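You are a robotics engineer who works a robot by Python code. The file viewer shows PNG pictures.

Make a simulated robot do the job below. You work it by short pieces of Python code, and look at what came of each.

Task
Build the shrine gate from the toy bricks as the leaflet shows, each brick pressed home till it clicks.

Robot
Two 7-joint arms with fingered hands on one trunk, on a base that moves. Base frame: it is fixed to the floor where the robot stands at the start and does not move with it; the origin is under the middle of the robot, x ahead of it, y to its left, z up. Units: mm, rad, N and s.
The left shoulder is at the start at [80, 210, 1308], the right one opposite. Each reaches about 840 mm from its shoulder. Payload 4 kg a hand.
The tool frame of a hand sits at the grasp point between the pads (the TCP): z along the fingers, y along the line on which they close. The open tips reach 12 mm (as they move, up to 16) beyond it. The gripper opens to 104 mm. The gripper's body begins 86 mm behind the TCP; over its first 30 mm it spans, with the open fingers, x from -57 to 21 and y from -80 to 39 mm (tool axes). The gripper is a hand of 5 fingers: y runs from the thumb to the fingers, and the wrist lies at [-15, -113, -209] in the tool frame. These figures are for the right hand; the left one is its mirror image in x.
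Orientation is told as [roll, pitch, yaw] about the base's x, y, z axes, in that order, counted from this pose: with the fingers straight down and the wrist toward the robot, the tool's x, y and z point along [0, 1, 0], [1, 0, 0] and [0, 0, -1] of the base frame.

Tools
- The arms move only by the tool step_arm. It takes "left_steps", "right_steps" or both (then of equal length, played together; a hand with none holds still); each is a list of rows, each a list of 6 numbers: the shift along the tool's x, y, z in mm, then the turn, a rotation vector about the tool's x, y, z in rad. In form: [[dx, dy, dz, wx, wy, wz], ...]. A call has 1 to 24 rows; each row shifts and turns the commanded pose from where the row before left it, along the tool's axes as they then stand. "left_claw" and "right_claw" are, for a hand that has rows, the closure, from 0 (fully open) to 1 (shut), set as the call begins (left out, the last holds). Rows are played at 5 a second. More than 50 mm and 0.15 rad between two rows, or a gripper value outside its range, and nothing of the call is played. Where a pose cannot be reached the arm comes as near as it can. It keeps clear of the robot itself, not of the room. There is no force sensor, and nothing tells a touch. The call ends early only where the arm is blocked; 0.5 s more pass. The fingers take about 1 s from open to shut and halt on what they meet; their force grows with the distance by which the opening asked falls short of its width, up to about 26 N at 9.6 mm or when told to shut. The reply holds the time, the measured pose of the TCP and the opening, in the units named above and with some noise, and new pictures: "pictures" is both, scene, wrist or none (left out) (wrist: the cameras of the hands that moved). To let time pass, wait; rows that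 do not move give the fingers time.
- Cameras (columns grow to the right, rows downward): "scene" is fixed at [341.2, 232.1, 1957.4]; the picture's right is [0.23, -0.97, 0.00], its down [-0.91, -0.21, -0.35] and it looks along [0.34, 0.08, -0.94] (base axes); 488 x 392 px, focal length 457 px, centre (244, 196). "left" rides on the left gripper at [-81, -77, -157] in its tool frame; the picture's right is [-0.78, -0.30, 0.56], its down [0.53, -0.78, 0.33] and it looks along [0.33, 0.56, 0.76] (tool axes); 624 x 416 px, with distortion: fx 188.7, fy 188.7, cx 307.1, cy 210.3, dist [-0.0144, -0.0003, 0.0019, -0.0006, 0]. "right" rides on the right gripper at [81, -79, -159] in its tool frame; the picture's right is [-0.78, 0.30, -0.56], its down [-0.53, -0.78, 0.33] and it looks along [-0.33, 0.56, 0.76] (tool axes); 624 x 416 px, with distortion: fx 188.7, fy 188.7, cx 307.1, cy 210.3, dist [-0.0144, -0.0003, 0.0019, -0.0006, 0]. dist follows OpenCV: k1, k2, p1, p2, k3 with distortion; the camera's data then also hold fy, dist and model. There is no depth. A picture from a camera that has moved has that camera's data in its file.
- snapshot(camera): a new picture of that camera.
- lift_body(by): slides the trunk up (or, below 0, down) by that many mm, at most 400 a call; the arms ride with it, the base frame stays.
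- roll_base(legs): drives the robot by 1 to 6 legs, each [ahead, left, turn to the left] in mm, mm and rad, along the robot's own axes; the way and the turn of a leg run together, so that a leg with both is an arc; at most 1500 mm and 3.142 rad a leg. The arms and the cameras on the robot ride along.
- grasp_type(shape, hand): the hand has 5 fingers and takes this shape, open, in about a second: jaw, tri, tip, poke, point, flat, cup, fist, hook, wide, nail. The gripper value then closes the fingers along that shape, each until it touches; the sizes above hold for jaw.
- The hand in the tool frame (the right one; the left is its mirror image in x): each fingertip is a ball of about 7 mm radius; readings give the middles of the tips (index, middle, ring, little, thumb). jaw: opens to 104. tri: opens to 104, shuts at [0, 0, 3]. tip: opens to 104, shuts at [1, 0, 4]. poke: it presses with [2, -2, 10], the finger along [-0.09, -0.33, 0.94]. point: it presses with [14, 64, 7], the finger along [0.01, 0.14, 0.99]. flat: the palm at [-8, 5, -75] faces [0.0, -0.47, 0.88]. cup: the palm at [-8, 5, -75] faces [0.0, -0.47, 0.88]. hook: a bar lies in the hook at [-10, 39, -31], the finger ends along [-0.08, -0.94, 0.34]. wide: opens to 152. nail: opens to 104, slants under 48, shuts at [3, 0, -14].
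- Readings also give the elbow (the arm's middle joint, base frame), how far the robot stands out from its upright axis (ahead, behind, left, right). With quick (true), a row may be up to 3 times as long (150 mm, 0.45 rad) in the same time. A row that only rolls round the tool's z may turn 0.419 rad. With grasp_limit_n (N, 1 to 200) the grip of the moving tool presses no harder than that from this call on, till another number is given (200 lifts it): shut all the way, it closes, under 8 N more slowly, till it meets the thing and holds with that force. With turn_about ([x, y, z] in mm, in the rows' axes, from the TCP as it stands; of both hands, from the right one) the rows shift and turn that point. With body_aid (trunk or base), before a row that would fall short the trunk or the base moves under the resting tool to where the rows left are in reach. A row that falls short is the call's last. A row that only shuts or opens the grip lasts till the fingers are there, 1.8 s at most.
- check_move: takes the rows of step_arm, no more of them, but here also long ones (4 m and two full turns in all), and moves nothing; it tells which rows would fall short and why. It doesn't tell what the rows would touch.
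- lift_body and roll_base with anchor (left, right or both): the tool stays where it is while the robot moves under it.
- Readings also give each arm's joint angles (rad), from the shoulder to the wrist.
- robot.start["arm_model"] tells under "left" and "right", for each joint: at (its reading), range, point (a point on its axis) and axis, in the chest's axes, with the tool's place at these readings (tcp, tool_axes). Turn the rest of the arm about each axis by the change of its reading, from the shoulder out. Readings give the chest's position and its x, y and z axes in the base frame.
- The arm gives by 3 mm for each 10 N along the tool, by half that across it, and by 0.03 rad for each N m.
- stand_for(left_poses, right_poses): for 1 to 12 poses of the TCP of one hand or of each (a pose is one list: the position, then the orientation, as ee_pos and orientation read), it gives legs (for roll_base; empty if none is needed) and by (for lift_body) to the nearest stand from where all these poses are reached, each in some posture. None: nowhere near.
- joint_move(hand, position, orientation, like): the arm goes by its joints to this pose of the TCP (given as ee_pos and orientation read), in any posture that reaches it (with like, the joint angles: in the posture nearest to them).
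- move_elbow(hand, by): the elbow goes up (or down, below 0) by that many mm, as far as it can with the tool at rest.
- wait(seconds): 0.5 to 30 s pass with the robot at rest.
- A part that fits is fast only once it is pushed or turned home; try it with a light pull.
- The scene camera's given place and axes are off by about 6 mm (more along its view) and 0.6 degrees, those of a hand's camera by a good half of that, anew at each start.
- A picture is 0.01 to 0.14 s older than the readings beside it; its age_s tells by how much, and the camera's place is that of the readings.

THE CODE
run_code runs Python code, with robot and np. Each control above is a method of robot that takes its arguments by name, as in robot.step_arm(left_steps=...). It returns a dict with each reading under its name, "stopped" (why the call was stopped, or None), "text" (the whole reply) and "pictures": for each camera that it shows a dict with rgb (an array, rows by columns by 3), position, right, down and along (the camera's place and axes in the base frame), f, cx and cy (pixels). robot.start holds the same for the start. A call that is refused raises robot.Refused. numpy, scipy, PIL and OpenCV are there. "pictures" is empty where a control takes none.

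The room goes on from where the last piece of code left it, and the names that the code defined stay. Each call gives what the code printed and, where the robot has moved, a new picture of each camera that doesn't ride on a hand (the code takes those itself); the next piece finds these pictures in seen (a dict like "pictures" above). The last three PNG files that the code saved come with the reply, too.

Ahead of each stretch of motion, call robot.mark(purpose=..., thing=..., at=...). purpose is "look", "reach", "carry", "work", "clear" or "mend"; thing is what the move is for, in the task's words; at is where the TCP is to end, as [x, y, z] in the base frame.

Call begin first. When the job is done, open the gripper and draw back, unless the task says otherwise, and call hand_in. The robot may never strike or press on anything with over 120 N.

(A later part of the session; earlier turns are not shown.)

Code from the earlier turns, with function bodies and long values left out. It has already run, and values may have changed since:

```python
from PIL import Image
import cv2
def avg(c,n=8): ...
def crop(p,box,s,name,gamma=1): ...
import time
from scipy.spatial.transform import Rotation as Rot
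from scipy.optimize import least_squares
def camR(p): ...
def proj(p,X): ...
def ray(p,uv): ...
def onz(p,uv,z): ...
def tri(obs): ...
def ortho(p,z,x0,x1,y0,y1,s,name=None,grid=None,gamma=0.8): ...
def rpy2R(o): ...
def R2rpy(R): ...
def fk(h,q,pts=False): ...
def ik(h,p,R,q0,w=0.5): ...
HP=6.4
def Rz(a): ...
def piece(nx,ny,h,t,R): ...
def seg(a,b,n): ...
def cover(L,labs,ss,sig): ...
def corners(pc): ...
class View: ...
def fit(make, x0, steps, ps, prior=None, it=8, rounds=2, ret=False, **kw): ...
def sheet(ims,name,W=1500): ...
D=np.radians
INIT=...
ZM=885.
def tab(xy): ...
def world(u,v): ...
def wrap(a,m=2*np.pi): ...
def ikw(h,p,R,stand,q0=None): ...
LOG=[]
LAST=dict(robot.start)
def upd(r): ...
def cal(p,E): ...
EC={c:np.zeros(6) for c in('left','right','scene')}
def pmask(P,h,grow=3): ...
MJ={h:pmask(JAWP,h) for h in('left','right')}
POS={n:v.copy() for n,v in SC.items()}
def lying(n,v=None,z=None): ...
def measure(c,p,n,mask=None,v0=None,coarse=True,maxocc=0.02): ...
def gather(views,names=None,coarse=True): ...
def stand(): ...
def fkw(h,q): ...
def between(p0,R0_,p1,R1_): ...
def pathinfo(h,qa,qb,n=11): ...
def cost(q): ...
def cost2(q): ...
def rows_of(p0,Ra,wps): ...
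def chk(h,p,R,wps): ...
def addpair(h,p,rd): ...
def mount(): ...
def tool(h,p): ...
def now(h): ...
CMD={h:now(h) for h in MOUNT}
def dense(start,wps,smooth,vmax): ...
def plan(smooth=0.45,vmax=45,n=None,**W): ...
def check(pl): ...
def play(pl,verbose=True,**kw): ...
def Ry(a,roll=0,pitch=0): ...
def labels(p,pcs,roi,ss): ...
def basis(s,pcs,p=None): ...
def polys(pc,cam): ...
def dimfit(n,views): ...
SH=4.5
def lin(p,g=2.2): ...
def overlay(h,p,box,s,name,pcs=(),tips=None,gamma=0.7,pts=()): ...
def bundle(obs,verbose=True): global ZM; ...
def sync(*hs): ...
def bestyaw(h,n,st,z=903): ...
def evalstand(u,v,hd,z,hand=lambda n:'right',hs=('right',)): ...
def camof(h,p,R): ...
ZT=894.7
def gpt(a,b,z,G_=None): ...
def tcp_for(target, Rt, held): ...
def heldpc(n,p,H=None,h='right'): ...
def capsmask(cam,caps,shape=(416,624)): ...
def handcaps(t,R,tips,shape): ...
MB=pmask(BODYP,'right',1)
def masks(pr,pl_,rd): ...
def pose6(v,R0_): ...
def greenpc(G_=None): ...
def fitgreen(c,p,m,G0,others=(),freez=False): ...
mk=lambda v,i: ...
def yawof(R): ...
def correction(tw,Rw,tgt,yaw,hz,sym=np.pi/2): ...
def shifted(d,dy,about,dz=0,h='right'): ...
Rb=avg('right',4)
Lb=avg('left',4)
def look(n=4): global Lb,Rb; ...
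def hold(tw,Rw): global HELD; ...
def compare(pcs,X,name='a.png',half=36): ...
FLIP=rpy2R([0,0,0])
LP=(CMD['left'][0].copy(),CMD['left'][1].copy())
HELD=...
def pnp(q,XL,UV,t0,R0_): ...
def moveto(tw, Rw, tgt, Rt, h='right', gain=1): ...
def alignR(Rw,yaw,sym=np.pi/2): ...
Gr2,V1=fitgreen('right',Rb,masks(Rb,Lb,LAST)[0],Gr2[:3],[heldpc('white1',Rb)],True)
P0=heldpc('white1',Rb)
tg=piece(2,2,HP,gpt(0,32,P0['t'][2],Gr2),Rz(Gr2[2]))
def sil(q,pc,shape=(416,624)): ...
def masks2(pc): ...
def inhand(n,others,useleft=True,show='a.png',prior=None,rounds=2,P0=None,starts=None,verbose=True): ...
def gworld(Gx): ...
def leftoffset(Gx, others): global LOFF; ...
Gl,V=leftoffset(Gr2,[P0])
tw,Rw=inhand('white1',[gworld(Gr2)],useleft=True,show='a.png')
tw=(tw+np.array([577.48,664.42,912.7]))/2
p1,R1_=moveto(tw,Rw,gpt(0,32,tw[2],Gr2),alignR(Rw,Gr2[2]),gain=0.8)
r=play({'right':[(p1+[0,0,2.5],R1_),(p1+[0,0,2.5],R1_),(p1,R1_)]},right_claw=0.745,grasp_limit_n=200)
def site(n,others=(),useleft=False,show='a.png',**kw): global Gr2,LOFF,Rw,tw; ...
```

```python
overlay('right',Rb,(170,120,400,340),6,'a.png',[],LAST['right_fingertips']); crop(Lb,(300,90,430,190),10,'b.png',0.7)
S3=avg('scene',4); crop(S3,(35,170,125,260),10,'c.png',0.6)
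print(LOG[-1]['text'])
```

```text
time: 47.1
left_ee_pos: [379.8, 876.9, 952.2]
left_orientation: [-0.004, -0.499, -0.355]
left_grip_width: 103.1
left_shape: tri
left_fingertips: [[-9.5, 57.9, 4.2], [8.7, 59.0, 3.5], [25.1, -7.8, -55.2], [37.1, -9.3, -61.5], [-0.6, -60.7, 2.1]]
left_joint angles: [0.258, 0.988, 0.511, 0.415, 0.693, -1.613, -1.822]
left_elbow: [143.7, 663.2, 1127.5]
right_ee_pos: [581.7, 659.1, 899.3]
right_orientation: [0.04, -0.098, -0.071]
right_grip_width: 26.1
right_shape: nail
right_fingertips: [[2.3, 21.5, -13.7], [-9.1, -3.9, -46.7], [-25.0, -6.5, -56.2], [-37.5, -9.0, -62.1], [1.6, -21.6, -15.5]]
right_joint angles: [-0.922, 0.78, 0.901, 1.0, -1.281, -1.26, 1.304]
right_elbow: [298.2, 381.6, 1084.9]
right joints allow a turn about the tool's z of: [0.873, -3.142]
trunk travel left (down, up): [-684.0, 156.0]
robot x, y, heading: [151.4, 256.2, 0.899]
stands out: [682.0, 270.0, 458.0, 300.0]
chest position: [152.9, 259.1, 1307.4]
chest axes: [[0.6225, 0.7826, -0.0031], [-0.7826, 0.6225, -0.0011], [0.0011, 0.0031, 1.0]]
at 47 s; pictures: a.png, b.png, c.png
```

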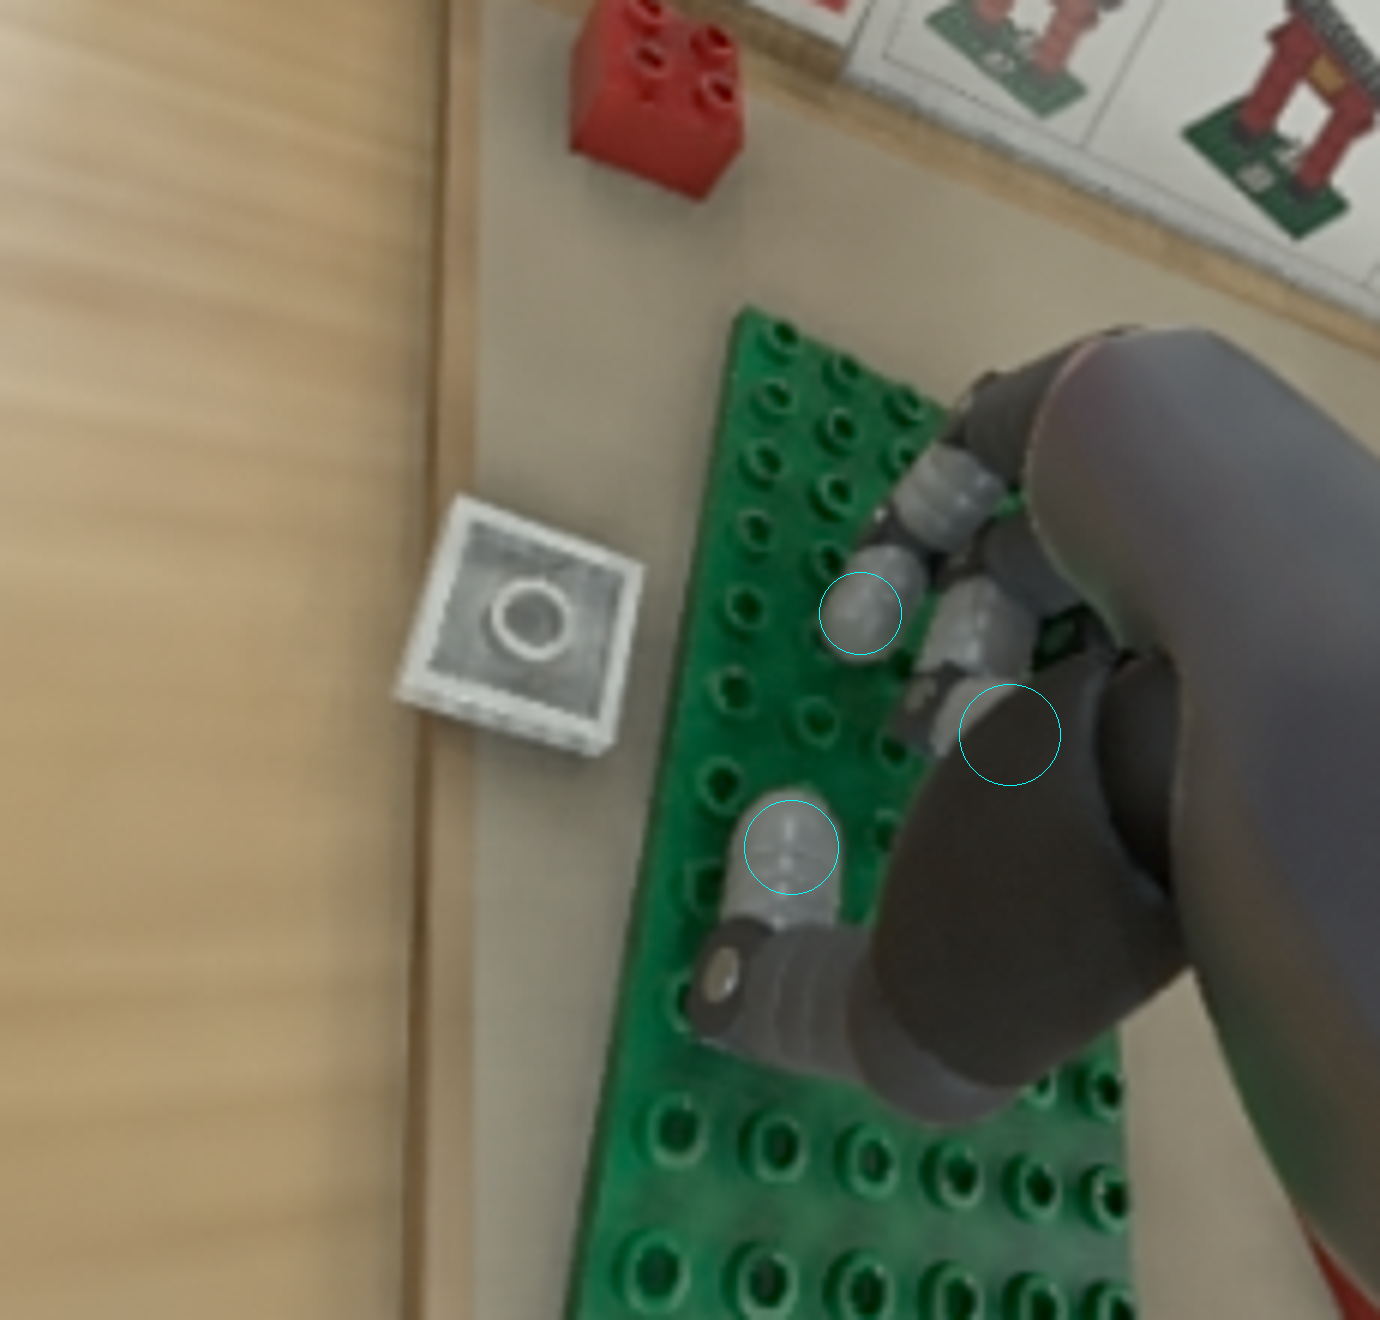

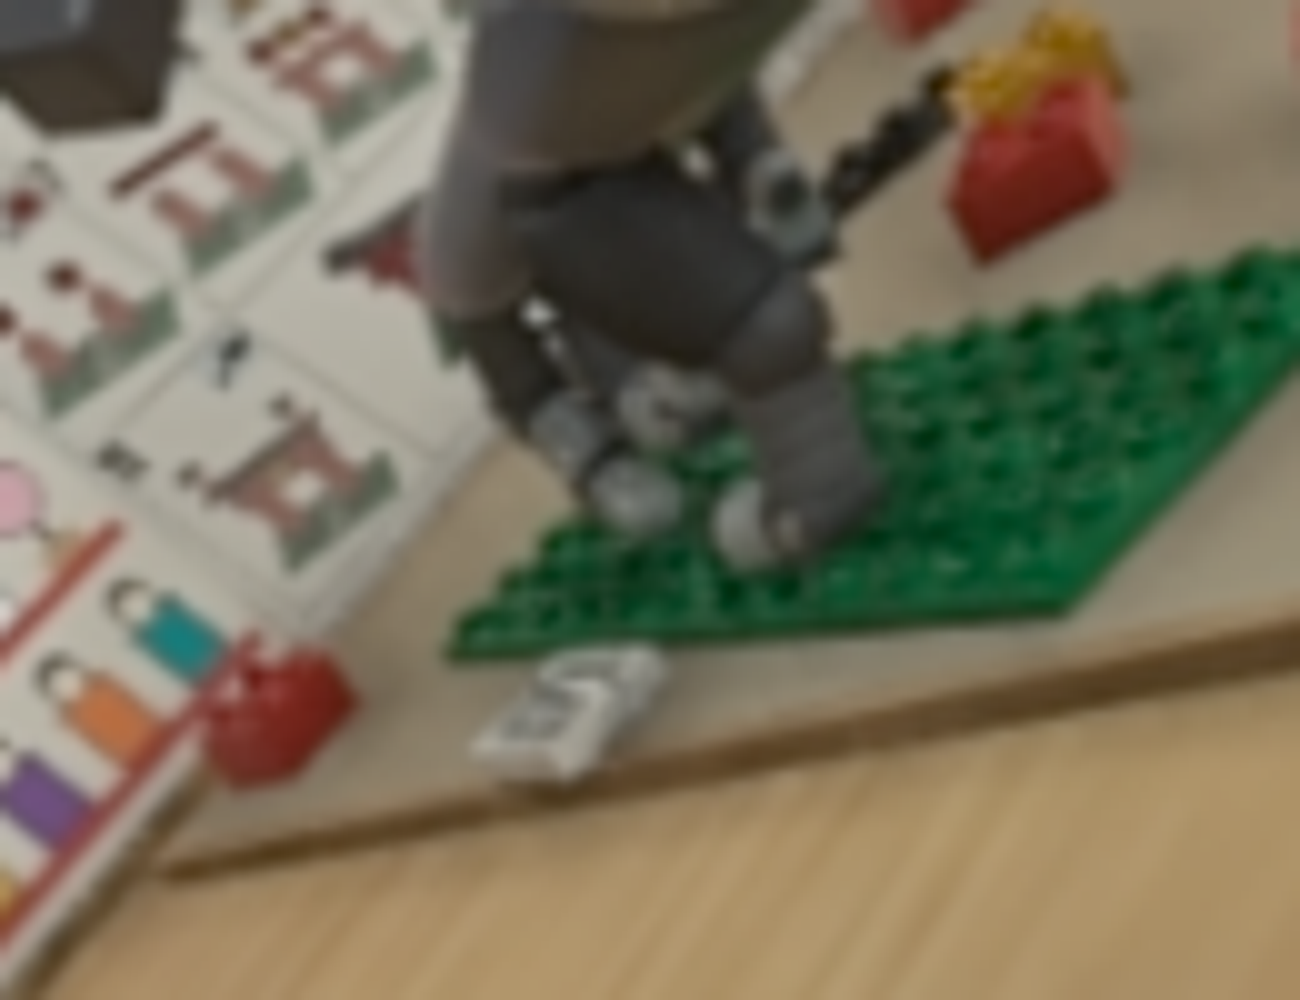

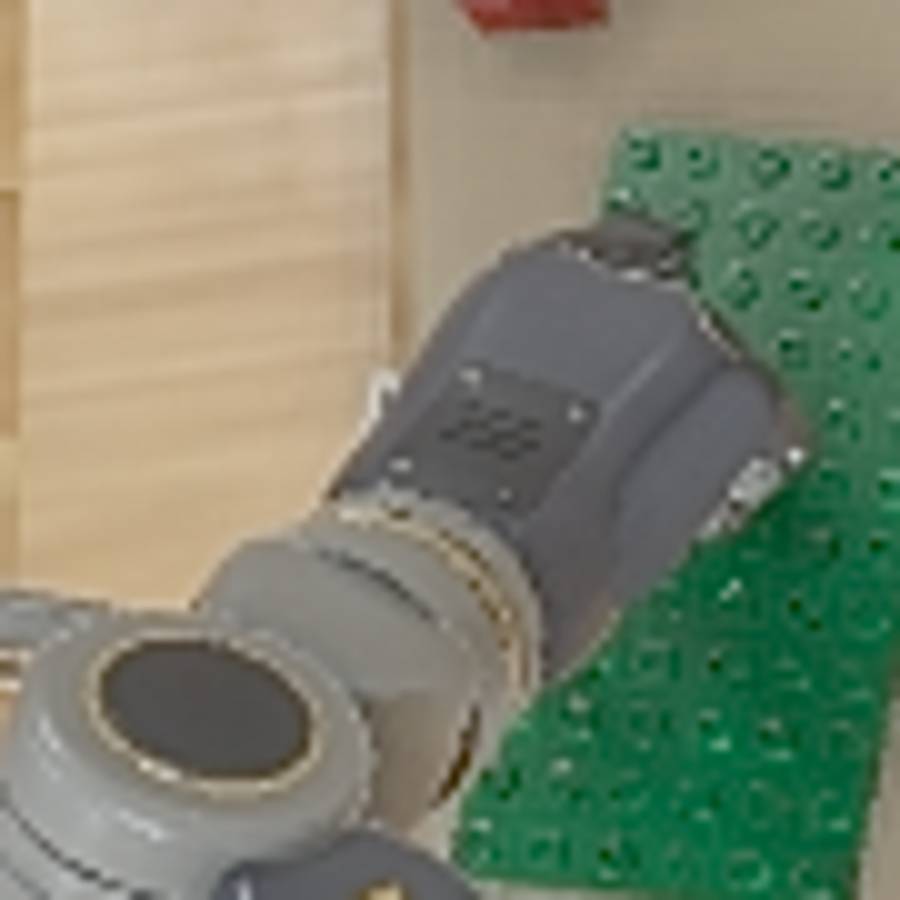

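```python
w2=POS['white2']; p,R=CMD['right']
Rg_=Ry(w2[2]); hv=np.array([w2[0],w2[1],ZT+22])-Rg_@[1.25,-0.35,0]
pl=plan(right=[(p+[0,0,30],R,20),(np.array([650,400,ZT+75]),Ry(0.3)),(hv+[0,0,35],Rg_),(hv,Rg_,20)])
n=len(pl['right']); lp=plan(left=[LP],n=8)['left']; pl['left']=[CMD['left']]*(n-8)+lp
print(n,check(pl)); print(w2,ikw('right',hv-[0,0,30],Rg_,stand()))
```

```text
19 every row is in reach
left fingertips at the last pose, as now bent (base frame): [[505.0, 785.0, 976.0], [513.0, 801.0, 977.0], [437.0, 846.0, 997.0], [437.0, 859.0, 1001.0], [411.0, 829.0, 921.0]]
right fingertips at the last pose, as now bent (base frame): [[764.0, 108.0, 929.0], [752.0, 84.0, 962.0], [759.0, 69.0, 971.0], [765.0, 59.0, 977.0], [731.0, 82.0, 930.0]]
[747.22208481  94.10758101   0.67239903] (array([ 1.01825805,  0.30378005,  0.52417092,  1.51388755,  0.46855316, -1.59085727, -1.25543284]), np.float64(0.0007797339631545762), np.float64(0.4162727266621111))
at 47 s; pictures: scene
```

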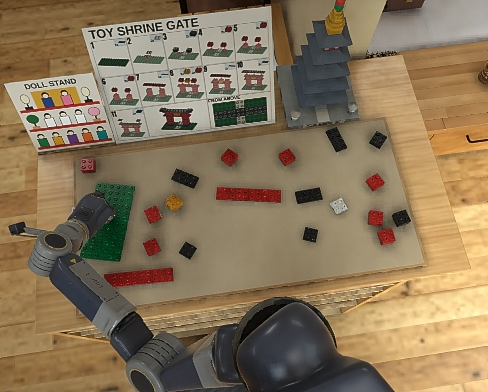

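```python
robot.mark(purpose='reach',thing='white plate',at=[float(w2[0]),float(w2[1]),888])
r=play(pl,right_claw=0.60); print(r['right_fingertips']); look()
def locate(n,show='b.png',others=()):
    # place of a lying piece from the right camera; height is held to the mat
    global tw,Rw,LOFF
    LOFF=np.zeros(3); P0=lying(n)
    tw,Rw=inhand(n,list(others),useleft=False,show=show,P0=P0,prior=[3,3,.7,.002,.002,.05],starts=[(a,b,0) for a in(-2,0,2) for b in(-2,0,2)])
    hold(tw,Rw); print('in tool',HELD[0].round(2)); return tw,Rw
locate('white2'); overlay('right',Rb,(150,120,450,400),4,'a.png',[piece(2,2,HP,tw,Rw)],LAST['right_fingertips']);
```

```text
t52.0 right at [750.07  92.94 916.03] rpy [ 0.14 -0.03 38.7 ] err [ 1.79 -0.41 -0.67] [0.13 0.07 0.18] w 41.2 q [-0.83 -0.67  1.79  1.57  1.09 -1.21 -0.74]
t52.0 left at [461.67 810.06 953.64] rpy [ -0.18 -28.42 -20.24] err [ 2.42 -1.17  3.64] [-0.06  0.27  0.19] w 103.1 q [-0.02  0.86  0.58  0.67  0.71 -1.53 -1.68]
["left joints allow a turn about the tool's z of: [0.349, -3.491]", "right joints allow a turn about the tool's z of: [2.269, -2.618]"]
[[1.0, 28.5, -13.9], [-9.1, -3.9, -46.7], [-25.5, -7.0, -55.5], [-37.5, -9.0, -62.1], [2.2, -28.8, -15.3]]
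white2 at [745.93  93.53 896.17] normal [-0. -0.] yaw 39.31 moved [-1.3  -0.58  0.76] [ 0.  -0.   0.8] rms [5.2] sd [0.18 0.06 0.27]
in tool [ 3.   -2.87 19.87]
at 52 s; pictures: scene, b.png, a.png
```

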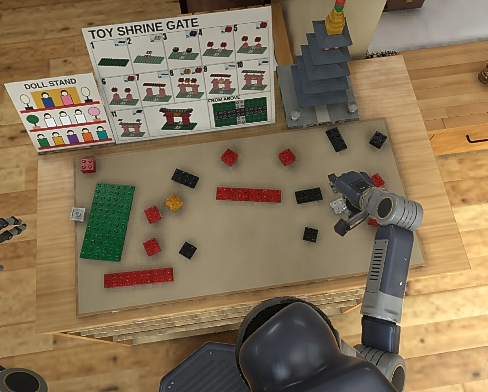

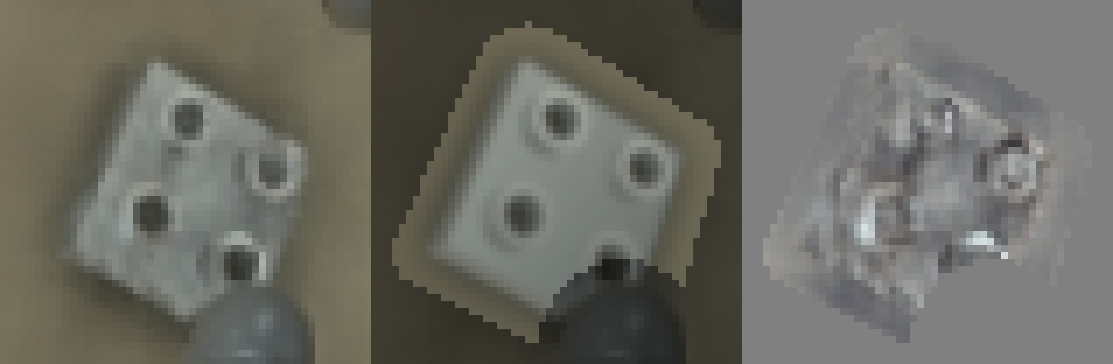

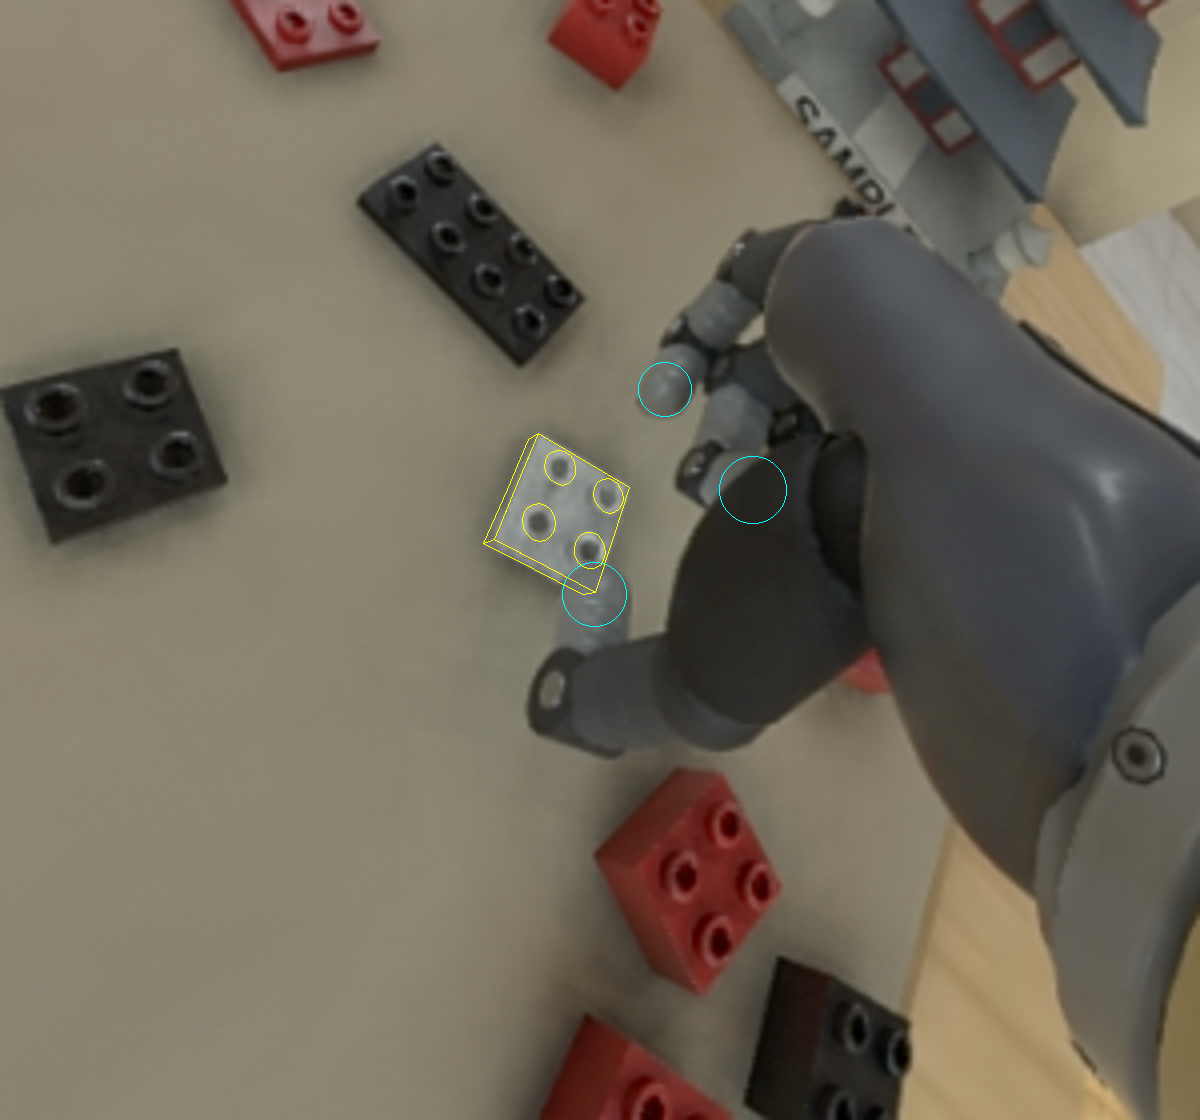

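```python
def godown(want,tw,Rw,sym=np.pi/2,slow=9,h='right',**kw):
    # move so that the piece (tw,Rw) comes to lie at 'want' in the tool frame, the tool upright and square to it
    a,Ra=now(h); p,R=CMD[h]; y=R2rpy(Ra)[2]; dy=wrap(yawof(Rw)+(np.pi/2 if sym>2 else 0)-y,sym)
    Rn=Ry(y+dy); tgt=tw-Rn@np.array(want,float); p1=p+(tgt-a); R1_=Rz(dy)@R; dz=p[2]-p1[2]
    return play(plan(right=[(p1+[0,0,min(dz*0.5,12)],R1_,18),(p1,R1_,slow)],smooth=0.3),**kw)
r=godown([2.6,-0.6,-9.5],tw,Rw); print(r['right_fingertips'])
r=play({'right':[CMD['right']]},right_claw=1.0,grasp_limit_n=1.5); print(r['right_fingertips'])
look(); tw0,Rw0=tw,Rw; hold(tw,Rw)
tw,Rw=inhand('white2',[],useleft=False,show='b.png',prior=[3,3,1,.05,.05,.05]); hold(tw,Rw); print(HELD[0])
def tipsin():
    t,R=tool('right',Rb); print('tips in piece',[(Rw.T@(t+R@np.array(LAST['right_fingertips'][k])-tw)).round(1) for k in ((0,4) if LAST['right_shape']!='tri' else (0,1,4))])
tipsin(); overlay('right',Rb,(250,190,370,310),8,'a.png',[piece(2,2,HP,tw,Rw)],LAST['right_fingertips']);
```

```text
t53.3 right at [747.57  92.77 888.86] rpy [ 0.21 -0.12 39.18] err [1.32 0.46 1.52] [0.24 0.04 0.05] w 42.0 q [-0.81 -0.62  1.77  1.51  1.07 -1.17 -0.83]
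["right joints allow a turn about the tool's z of: [2.443, -2.618]"]
[[1.0, 28.5, -13.9], [-9.1, -3.9, -46.7], [-25.5, -7.0, -55.5], [-37.5, -9.0, -62.1], [2.2, -28.8, -15.3]]
t54.0 right at [747.79  92.58 888.61] rpy [ 0.23 -0.11 39.12] err [1.54 0.28 1.27] [ 0.25  0.06 -0.02] w 31.5 q [-0.81 -0.62  1.77  1.51  1.07 -1.17 -0.82]
["right joints allow a turn about the tool's z of: [2.443, -2.618]"]
[[1.8, 21.7, -14.6], [-9.1, -3.9, -46.7], [-25.5, -7.0, -55.5], [-37.5, -9.0, -62.1], [2.3, -24.0, -14.9]]
white2 at [746.28  92.79 896.17] normal [-3.3  3.3] yaw 37.68 moved [ 0.35 -0.74  0.  ] [-3.3 -3.3 -1.6] rms [5.4] sd [0.33 0.15 0.37]
[ 1.14642074 -1.02665547 -7.55723862]
tips in piece [array([22.8,  0.6,  6.9]), array([-22.9,  -0.1,   7.6])]
at 54 s; pictures: scene, b.png, a.png
```

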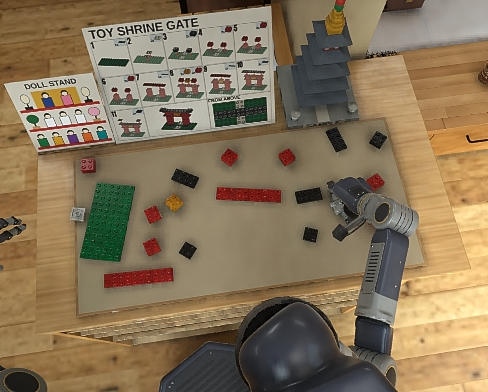

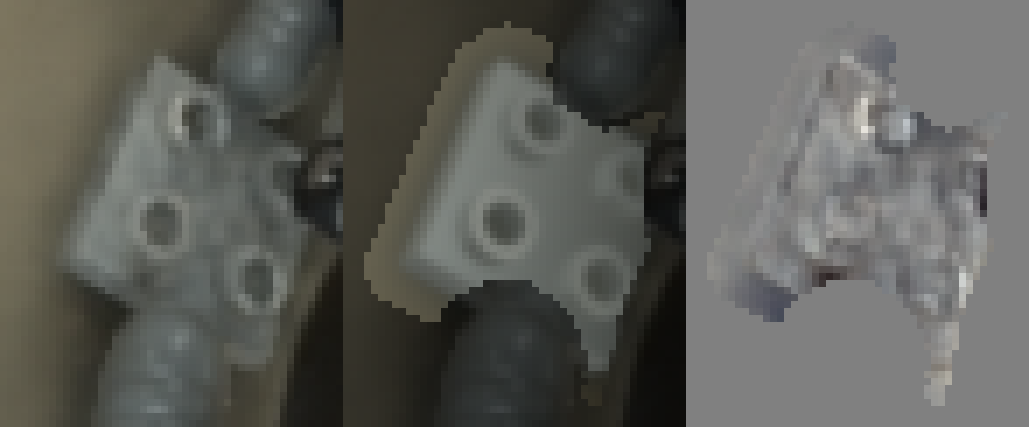

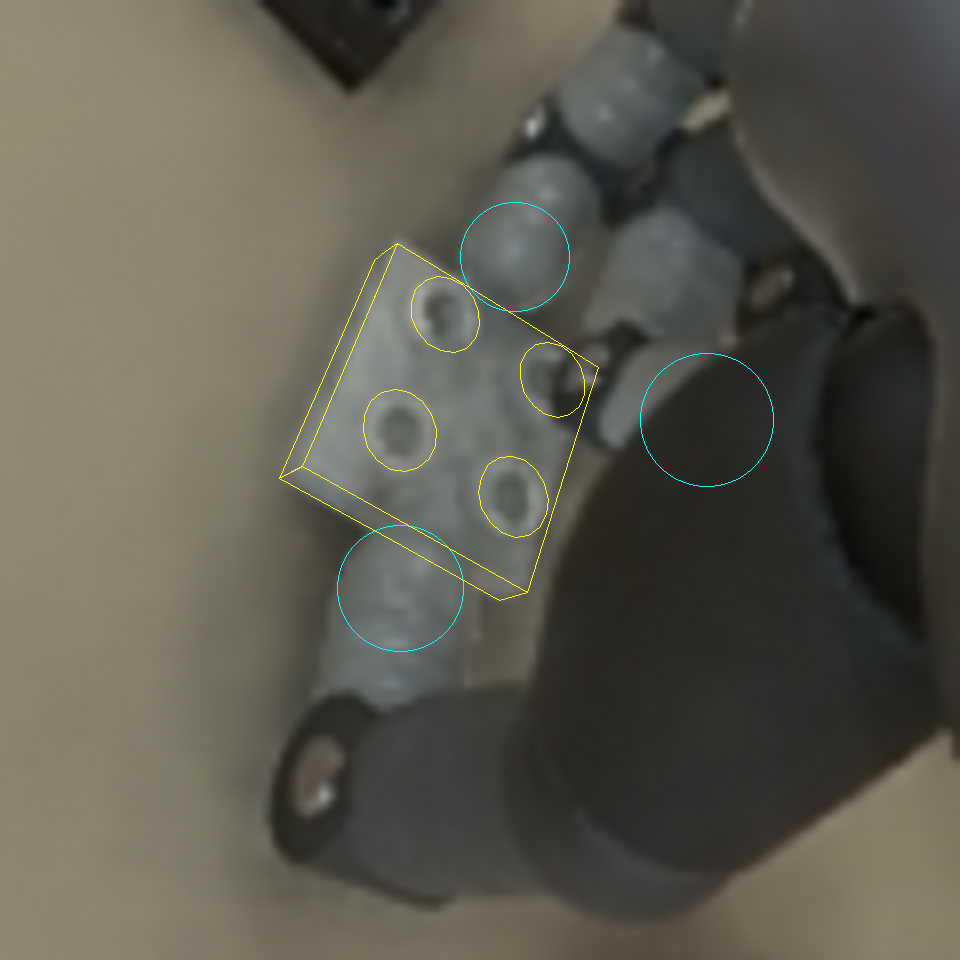

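```python
p,R=CMD['right']
r=play({'right':[(p-[0,0,2.0],R)]}); print(r['right_fingertips'])
look(); tw,Rw=inhand('white2',[],useleft=False,show=None,prior=[3,3,1.5,.02,.02,.05]); hold(tw,Rw); print(HELD[0]); tipsin()
robot.mark(purpose='carry',thing='white plate',at=gpt(0,-32,899).tolist())
r=play({'right':[(p+[0,0,z],R) for z in (2,7,14)]}); print(r['right_fingertips'])
look(); tw,Rw=inhand('white2',[],useleft=False,show='b.png',prior=[3,3,3,.05,.05,.05],starts=[(0,b,c) for b in(-2,0,2) for c in(0,3,6,12)]); hold(tw,Rw); print(HELD[0]); tipsin()
overlay('right',Rb,(250,190,370,310),8,'a.png',[piece(2,2,HP,tw,Rw)],LAST['right_fingertips']);
```

```text
t54.7 right at [749.65  91.41 887.49] rpy [ 0.08  0.07 38.99] err [ 3.4  -0.9   2.15] [ 0.02  0.1  -0.14] w 25.2 q [-0.81 -0.62  1.77  1.5   1.07 -1.17 -0.82]
["right joints allow a turn about the tool's z of: [2.443, -2.618]"]
[[2.4, 17.5, -13.3], [-8.6, -3.7, -48.6], [-24.1, -6.3, -57.6], [-35.6, -8.1, -63.5], [1.9, -21.1, -15.3]]
white2 at [746.84  91.81 896.32] normal [-3.8  2.2] yaw 39.59 moved [-1.3   0.16  1.27] [ 1.2 -0.4  2.1] rms [6.2] sd [0.28 0.15 0.36]
[ 2.08950211 -1.94187493 -8.82033002]
tips in piece [array([19.6, -0.2,  3.9]), array([-19. ,  -0.5,   7. ])]
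t55.7 right at [746.77  92.34 900.9 ] rpy [ 0.22  0.06 39.2 ] err [ 0.53  0.03 -0.44] [0.14 0.18 0.07] w 23.0 q [-0.81 -0.64  1.78  1.54  1.08 -1.2  -0.79]
["right joints allow a turn about the tool's z of: [2.443, -2.618]"]
[[2.6, 18.4, -13.2], [-9.0, -3.7, -49.7], [-25.0, -5.7, -58.4], [-37.2, -7.8, -64.1], [1.8, -20.8, -15.1]]
white2 at [743.62  92.36 908.22] normal [-6.3 -1.9] yaw 40.34 moved [-0.36 -0.35 -1.52] [ 3.9 -2.6  0.7] rms [6.7] sd [0.37 0.17 0.48]
[ 2.04179819 -2.43679284 -7.3046586 ]
tips in piece [array([21.4, -0.1,  3.7]), array([-17.4,  -0.3,   9.7])]
at 56 s; pictures: scene, b.png, a.png
```

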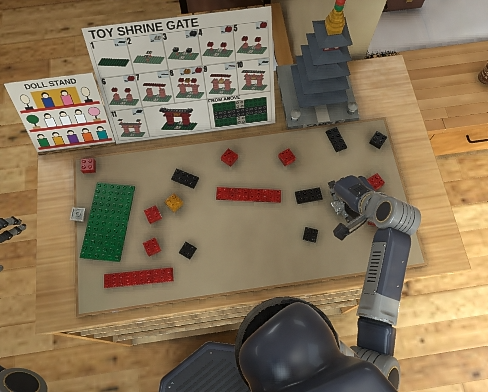

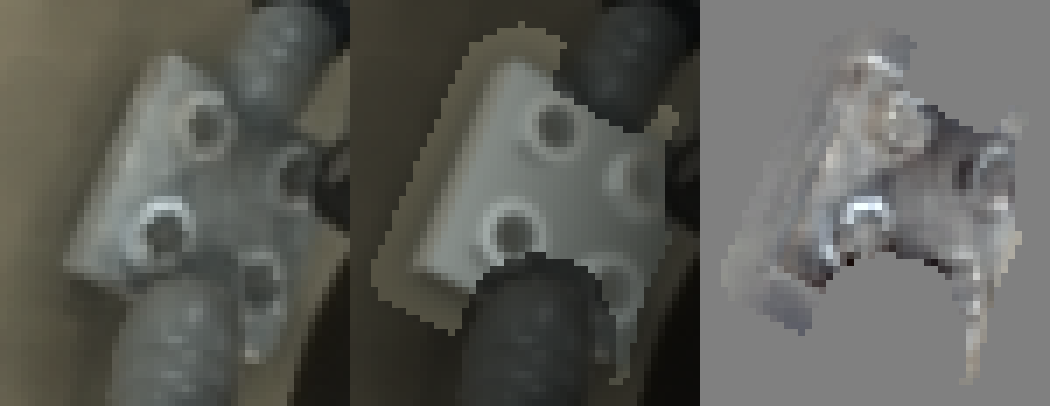

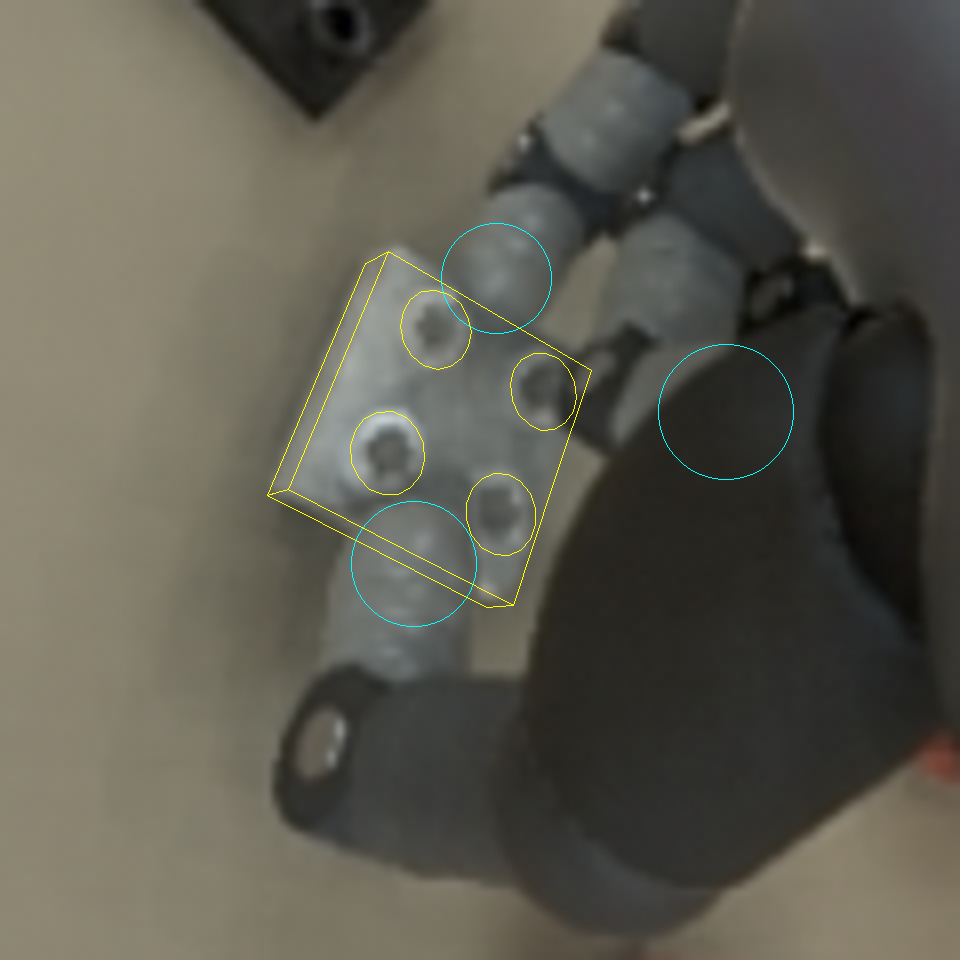

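```python
robot.mark(purpose='mend',thing='white plate',at=p.tolist())
r=play({'right':[(p+[0,0,z],R) for z in (7,2,0)]}); print(r['right_fingertips'])
r=play({'right':[(p+[0,0,z],R) for z in (0,-1)]},right_claw=0.715); print(r['right_fingertips'])
look(); hold(tw0,Rw0); tw,Rw=inhand('white2',[],useleft=False,show='b.png',prior=[3,3,1,.03,.03,.05]); hold(tw,Rw); print(HELD[0]); tipsin()
overlay('right',Rb,(250,190,370,310),8,'a.png',[piece(2,2,HP,tw,Rw)],LAST['right_fingertips']);
```

```text
t56.7 right at [747.77  89.85 887.98] rpy [ 0.14  0.17 39.14] err [ 1.53 -2.46  0.64] [0.   0.21 0.01] w 23.6 q [-0.81 -0.63  1.77  1.5   1.08 -1.17 -0.82]
["right joints allow a turn about the tool's z of: [2.443, -2.618]"]
[[3.0, 17.7, -14.4], [-9.0, -3.7, -49.7], [-25.0, -5.7, -58.4], [-37.2, -7.8, -64.1], [1.8, -20.8, -15.1]]
t58.0 right at [748.41  93.82 887.74] rpy [ 0.33 -0.01 39.17] err [2.17 1.51 1.4 ] [0.26 0.2  0.03] w 30.8 q [-0.81 -0.62  1.76  1.5   1.08 -1.17 -0.82]
["right joints allow a turn about the tool's z of: [2.443, -2.618]"]
[[2.4, 21.7, -13.8], [-9.3, -4.1, -47.3], [-24.5, -6.3, -55.2], [-36.2, -8.2, -62.0], [2.4, -22.6, -15.9]]
white2 at [751.27  93.1  895.52] normal [ 0.7 -1.2] yaw 39.80 moved [ 5.34 -0.43 -0.65] [1.2 0.7 0.5] rms [6.4] sd [0.48 0.2  0.65]
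[-2.28278898  2.07773061 -7.80904022]
tips in piece [array([19.7,  4.6,  5.8]), array([-24.6,   5.1,   8.1])]
at 60 s; pictures: scene, b.png, a.png
```

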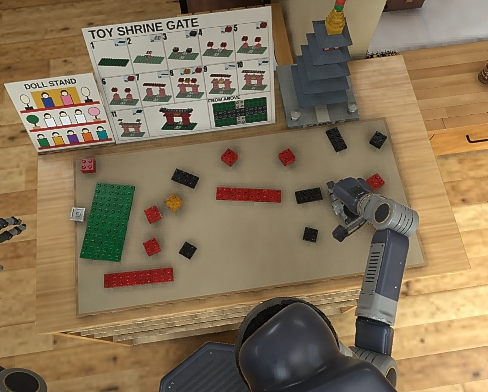

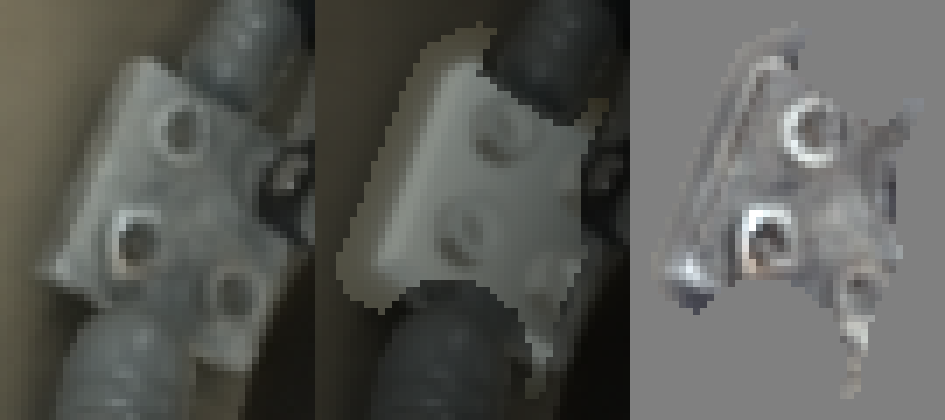

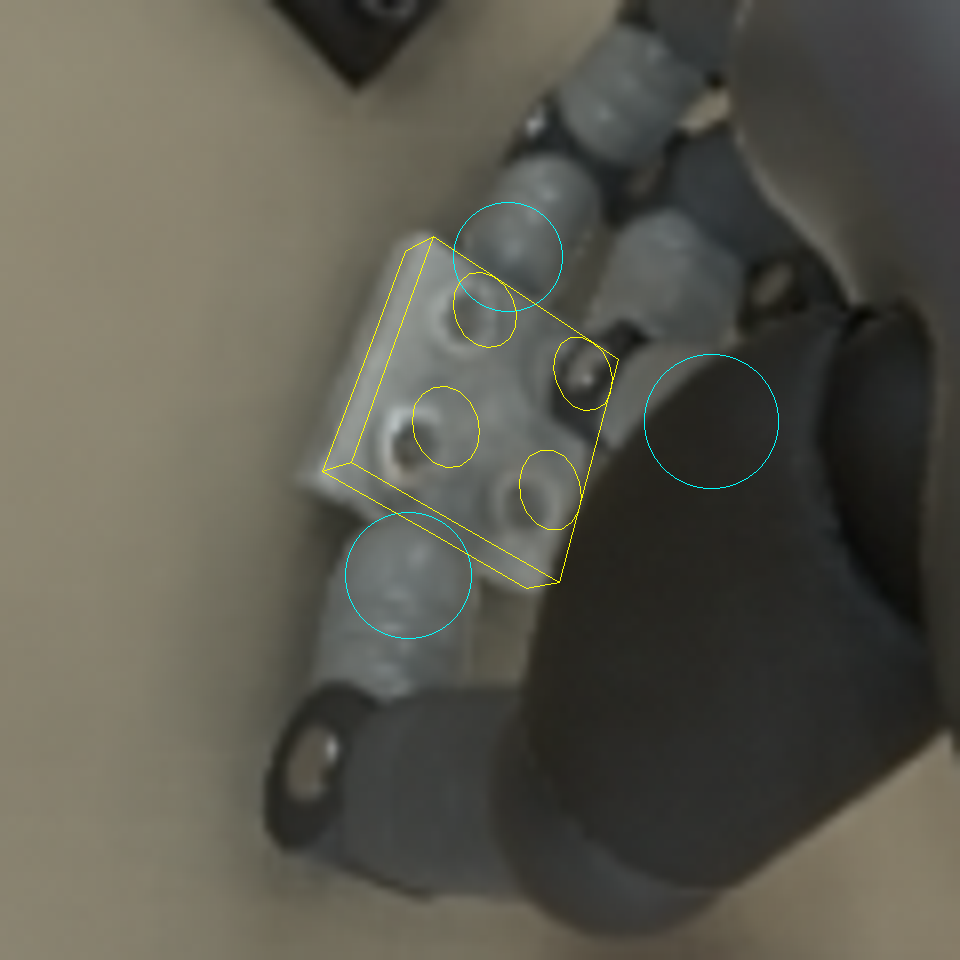

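```python
r=play({'right':[(p+[0,0,z],R) for z in (2,7,14)]}); print(r['right_fingertips']); look()
BODYP=[(314,275),(318,255),(326,245),(318,241),(321,233),(328,216),(335,175),(375,172),(470,248),(510,245),(624,270),(624,416),(420,416),(405,335),(368,285),(345,312),(300,314),(300,285)]
MB=pmask(BODYP,'right',1)
def inhand(n,others,useleft=False,show='a.png',prior=None,rounds=2,P0=None,starts=None,verbose=True,yaws=(-.07,0,.07),top=3):
    P0=P0 or heldpc(n,Rb); qr=cal(lin(Rb,1.3),EC['right']); ql=cal(lin(Lb,1.3),EC['left'])
    ql['position']=ql['position']+LOFF; mr,ml=masks2(P0)
    mk=lambda v,i:(others+[piece(*INIT[n][:3],*pose6(v,P0['R']))],None); x0=np.r_[P0['t'],0,0,0]; k=2/INIT[n][0]
    def vs(mr,ml): return [(qr,dict(mask=mr,sig=.6))]+([(ql,dict(mask=ml,sig=.85))] if useleft else [])
    kw=dict(focus=[len(others)],pad=4,sc=15,prior=(x0,prior or [3,3,3,.1,.1,.1]),ss=5); st=[.4,.4,.4,.02,.02,.02*k]
    V0=[View(p,mk(x0,0)[0],focus=kw['focus'],pad=8,sc=25,ss=3,**o) for p,o in vs(mr,ml)]; V0=[v for v in V0 if v.n>=30]
    def score(x):
        for v in V0: v.w=np.ones(v.n); v.prep(mk(x,0)[0])
        return sum(v.cost for v in V0)
    R=tool('right',Rb)[1]
    cand=[x0+np.r_[R@s,0,0,y*k] for s in (starts if starts is not None else [(a,b,0) for a in(-3,-1.5,0,1.5,3) for b in(-3,-1.5,0,1.5,3)]) for y in yaws]
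    cand.sort(key=score); res=[]
    for x in cand[:top]:
        x,sd,V=fit(mk,x,st,vs(mr,ml),rounds=1,it=5,**kw); res.append((score(x),x))
    x=min(res,key=lambda t:t[0])[1]
    for rd in range(rounds-1):
        mr,ml=masks2(piece(*INIT[n][:3],*pose6(x,P0['R'])))
        x,sd,V=fit(mk,x,st,vs(mr,ml),rounds=1,it=7,**kw)
    tw,Rw=pose6(x,P0['R'])
    if verbose: print(n,'at',tw.round(2),'normal',np.degrees(Rw[:2,2]).round(1),'yaw %.2f'%np.degrees(yawof(Rw)),'moved',(x-x0)[:3].round(2),np.degrees(x[3:]).round(1),'rms',[round(v.rms,1) for v in V],'sd',sd[:3].round(2),[round(t[0]) for t in res])
    if show: sheet([v.show(7 if k==1 else 3) for v in V],show)
    return tw,Rw
HELD=(np.array([0.5,-0.5,-7.8]),HELD[1])
t0=time.time(); tw,Rw=inhand('white2',[],show='b.png',starts=[(a,b,c) for a in(-2,0,2) for b in(-2,0,2) for c in(0,4,13)]); hold(tw,Rw); print(HELD[0],time.time()-t0); tipsin()
overlay('right',Rb,(250,190,370,310),8,'a.png',[piece(2,2,HP,tw,Rw)],LAST['right_fingertips']);
```

```text
t64.8 right at [747.68  92.26 900.21] rpy [ 0.26  0.17 39.22] err [ 1.44 -0.05 -1.13] [0.09 0.29 0.09] w 30.4 q [-0.81 -0.65  1.78  1.53  1.08 -1.19 -0.79]
["right joints allow a turn about the tool's z of: [2.443, -2.618]"]
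[[2.4, 21.7, -13.8], [-9.3, -4.1, -47.3], [-24.5, -6.3, -55.2], [-37.5, -9.7, -61.0], [3.6, -23.2, -14.8]]
white2 at [744.93  93.96 897.62] normal [-2.9  1.4] yaw 44.09 moved [ -2.09   1.64 -10.39] [-2.5 -3.7  4.2] rms [5.5] sd [0.35 0.14 0.47] [199, 199, 206]
[ 3.05195742 -1.05202421  2.60309159] 2.029310464859009
tips in piece [array([23. , -3.5, 15.7]), array([-21.6,   1.4,  18. ])]
at 65 s; pictures: scene, b.png, a.png
```

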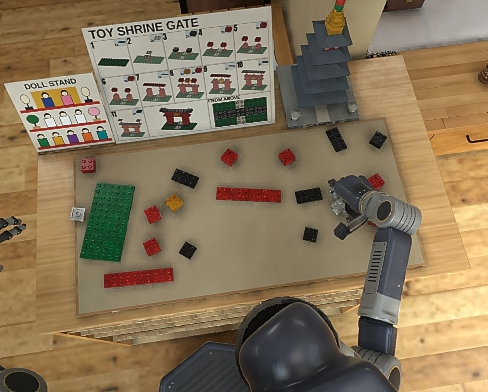

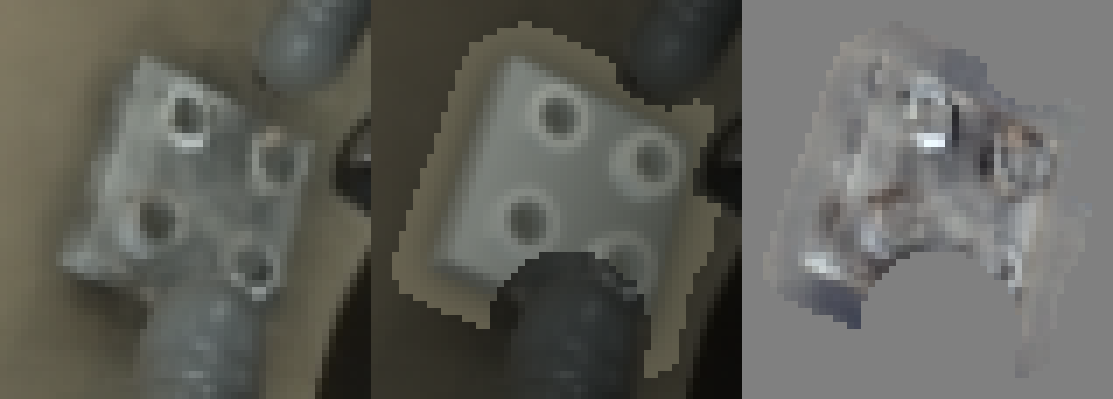

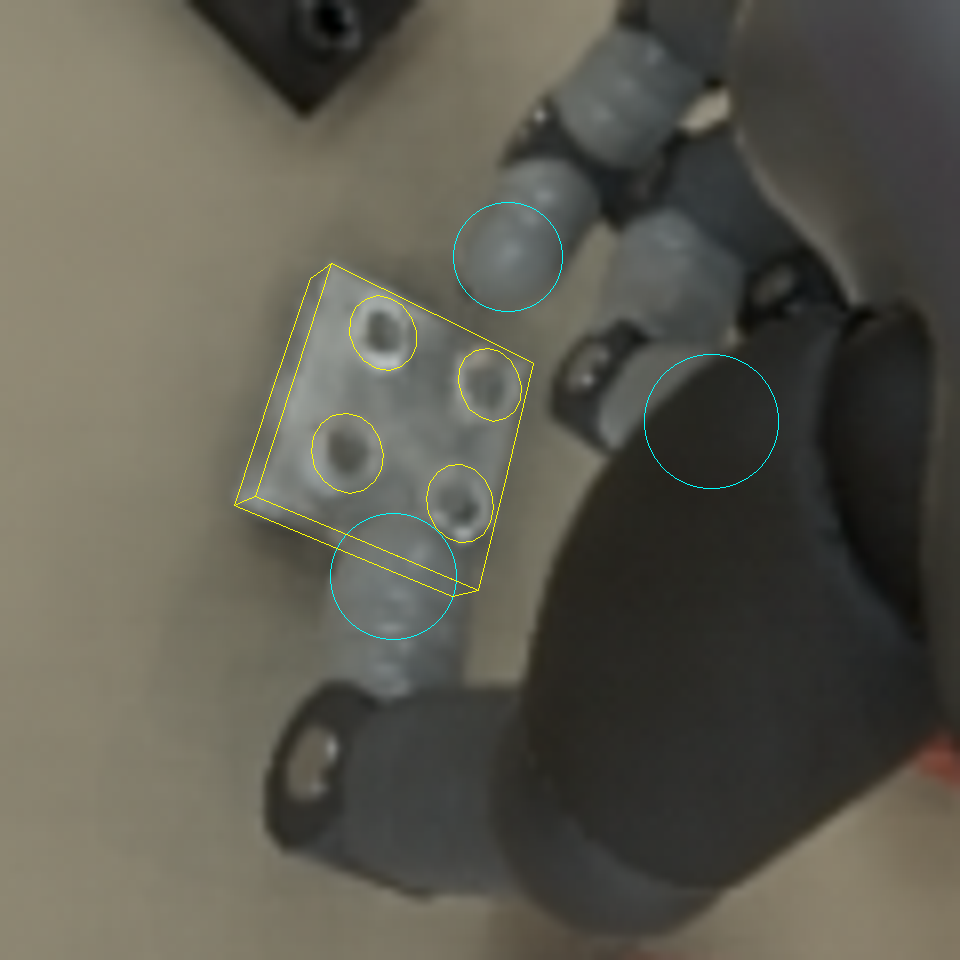

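```python
GONE={'green','green1','white1','white2'}
def viewfix(p=None,verbose=True,extra=()):
    # corrects the reported place of the right camera from the lying pieces it sees
    global Rb
    p=p or Rb; t,R=tool('right',p); m=capsmask(cal(p,EC['right']),handcaps(t,R,LAST['right_fingertips'],LAST['right_shape']))|MB
    names=[n for n in POS if n not in GONE and np.linalg.norm(POS[n][:2]-t[:2])<260]+list(extra)
    ob=[o for o in gather([('right',lin(p,1.5),m)],names=names,coarse=False) if o['rms']<9]
    if len(ob)<2: print('viewfix: too few'); return np.zeros(3)
    q=cal(p,EC['right']); X=np.array([[*POS[o['n']][:2],ZM+INIT[o['n']][2]*.7] for o in ob]); UV=np.array([o['uv'] for o in ob])
    s=least_squares(lambda d:np.r_[((proj(q,X-d)-UV)/.3).ravel(),d/1.5],np.zeros(3),loss='soft_l1')
    if verbose: print('viewfix',s.x.round(2),[(o['n'],float(np.linalg.norm(e).round(1))) for o,e in zip(ob,s.fun[:-3].reshape(-1,2)*.3)])
    return s.x
dv=viewfix()
P0=piece(2,2,HP,[744.9,94,ZM-dv[2]],Rz(D(44)))
tw,Rw=inhand('white2',[],P0=P0,show='b.png',prior=[3,3,.2,.002,.002,.1]); hold(tw,Rw); print(HELD[0]); tipsin()
```

```text
viewfix [ 0.53 -0.5   0.24] [('red5', 0.0), ('k42', 0.1), ('k22', 0.1)]
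white2 at [745.92  94.21 895.31] normal [-0.1  0. ] yaw 43.93 moved [1.02 0.21 0.14] [-0.  -0.1 -0.1] rms [5.9] sd [0.16 0.08 0.18] [251, 251, 245]
[ 2.60285809 -0.12084539  4.90544354]
tips in piece [array([21.8, -2.1, 18.6]), array([-22.9,   2.8,  19.8])]
at 65 s; pictures: b.png
```

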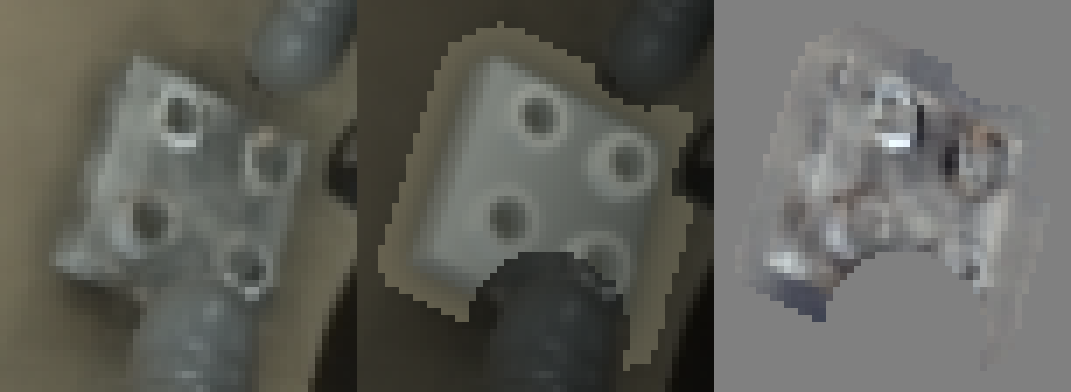

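```python
a,Ra=now('right'); p,R=CMD['right']; y=R2rpy(Ra)[2]; dy=wrap(yawof(Rw)-y,np.pi/2); p1=p+(tw-Ry(y+dy)@np.array([2.8,-0.7,-0.3])-a); R1_=Rz(dy)@R
r=play({'right':[((p+p1)/2,R1_),(p1,R1_)]}); print(r['right_fingertips'])
r=play({'right':[(p1,R1_)]*2},right_claw=0.78); print(r['right_fingertips'])
look(2); Rc,Lc=Rb,dict(LAST)
r=play({'right':[(p1+[0,0,z],R1_) for z in (3,8,14)]}); print(r['right_fingertips']); look(3)
HELD=(np.array([2.8,-0.7,-0.3]),FLIP.T)
tw,Rw=inhand('white2',[],show='b.png',starts=[(a,b,c) for a in(-2,0,2) for b in(-2,0,2) for c in(0,3,14)]); hold(tw,Rw); print(HELD[0]); tipsin()
sheet([overlay('right',Rc,(260,200,350,290),8,None,[],Lc['right_fingertips']),overlay('right',Rb,(260,200,350,290),8,None,[piece(2,2,HP,tw,Rw)],LAST['right_fingertips'])],'a.png')
```

```text
t65.5 right at [747.33  91.55 895.75] rpy [ 0.24 -0.07 43.93] err [ 0.41 -1.18 -0.39] [0.22 0.11 0.09] w 30.4 q [-0.84 -0.67  1.78  1.49  1.15 -1.2  -0.9 ]
["right joints allow a turn about the tool's z of: [2.618, -2.443]"]
[[2.4, 21.7, -13.8], [-9.3, -4.1, -47.3], [-24.5, -6.3, -55.2], [-37.5, -9.7, -61.0], [3.6, -23.2, -14.8]]
t67.0 right at [747.26  91.54 895.78] rpy [ 0.22 -0.07 43.89] err [ 0.33 -1.19 -0.37] [0.21 0.1  0.05] w 24.2 q [-0.84 -0.67  1.78  1.49  1.15 -1.2  -0.9 ]
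["right joints allow a turn about the tool's z of: [2.618, -2.443]"]
[[2.8, 18.2, -13.5], [-8.9, -4.4, -47.5], [-25.1, -6.8, -56.3], [-36.3, -8.1, -62.1], [1.4, -19.5, -15.1]]
t68.0 right at [748.46  91.97 910.  ] rpy [ 0.06 -0.06 43.88] err [ 1.53 -0.76 -0.15] [ 0.08 -0.    0.04] w 22.4 q [-0.84 -0.69  1.78  1.52  1.15 -1.22 -0.86]
["right joints allow a turn about the tool's z of: [2.443, -2.443]"]
[[2.3, 18.2, -13.1], [-8.5, -3.5, -46.7], [-24.7, -7.0, -54.5], [-36.0, -8.0, -61.3], [1.6, -18.7, -15.0]]
white2 at [746.47  92.74 899.09] normal [-0.8  0.5] yaw 44.08 moved [  0.46  -0.76 -11.21] [-0.6 -0.8  0.2] rms [5.5] sd [0.37 0.13 0.48] [160, 160, 158]
[ 1.92248354 -0.91155151 10.91206377]
tips in piece [array([19.2, -0.1, 24. ]), array([-17.7,  -0.7,  26. ])]
at 68 s; pictures: scene, b.png, a.png
```

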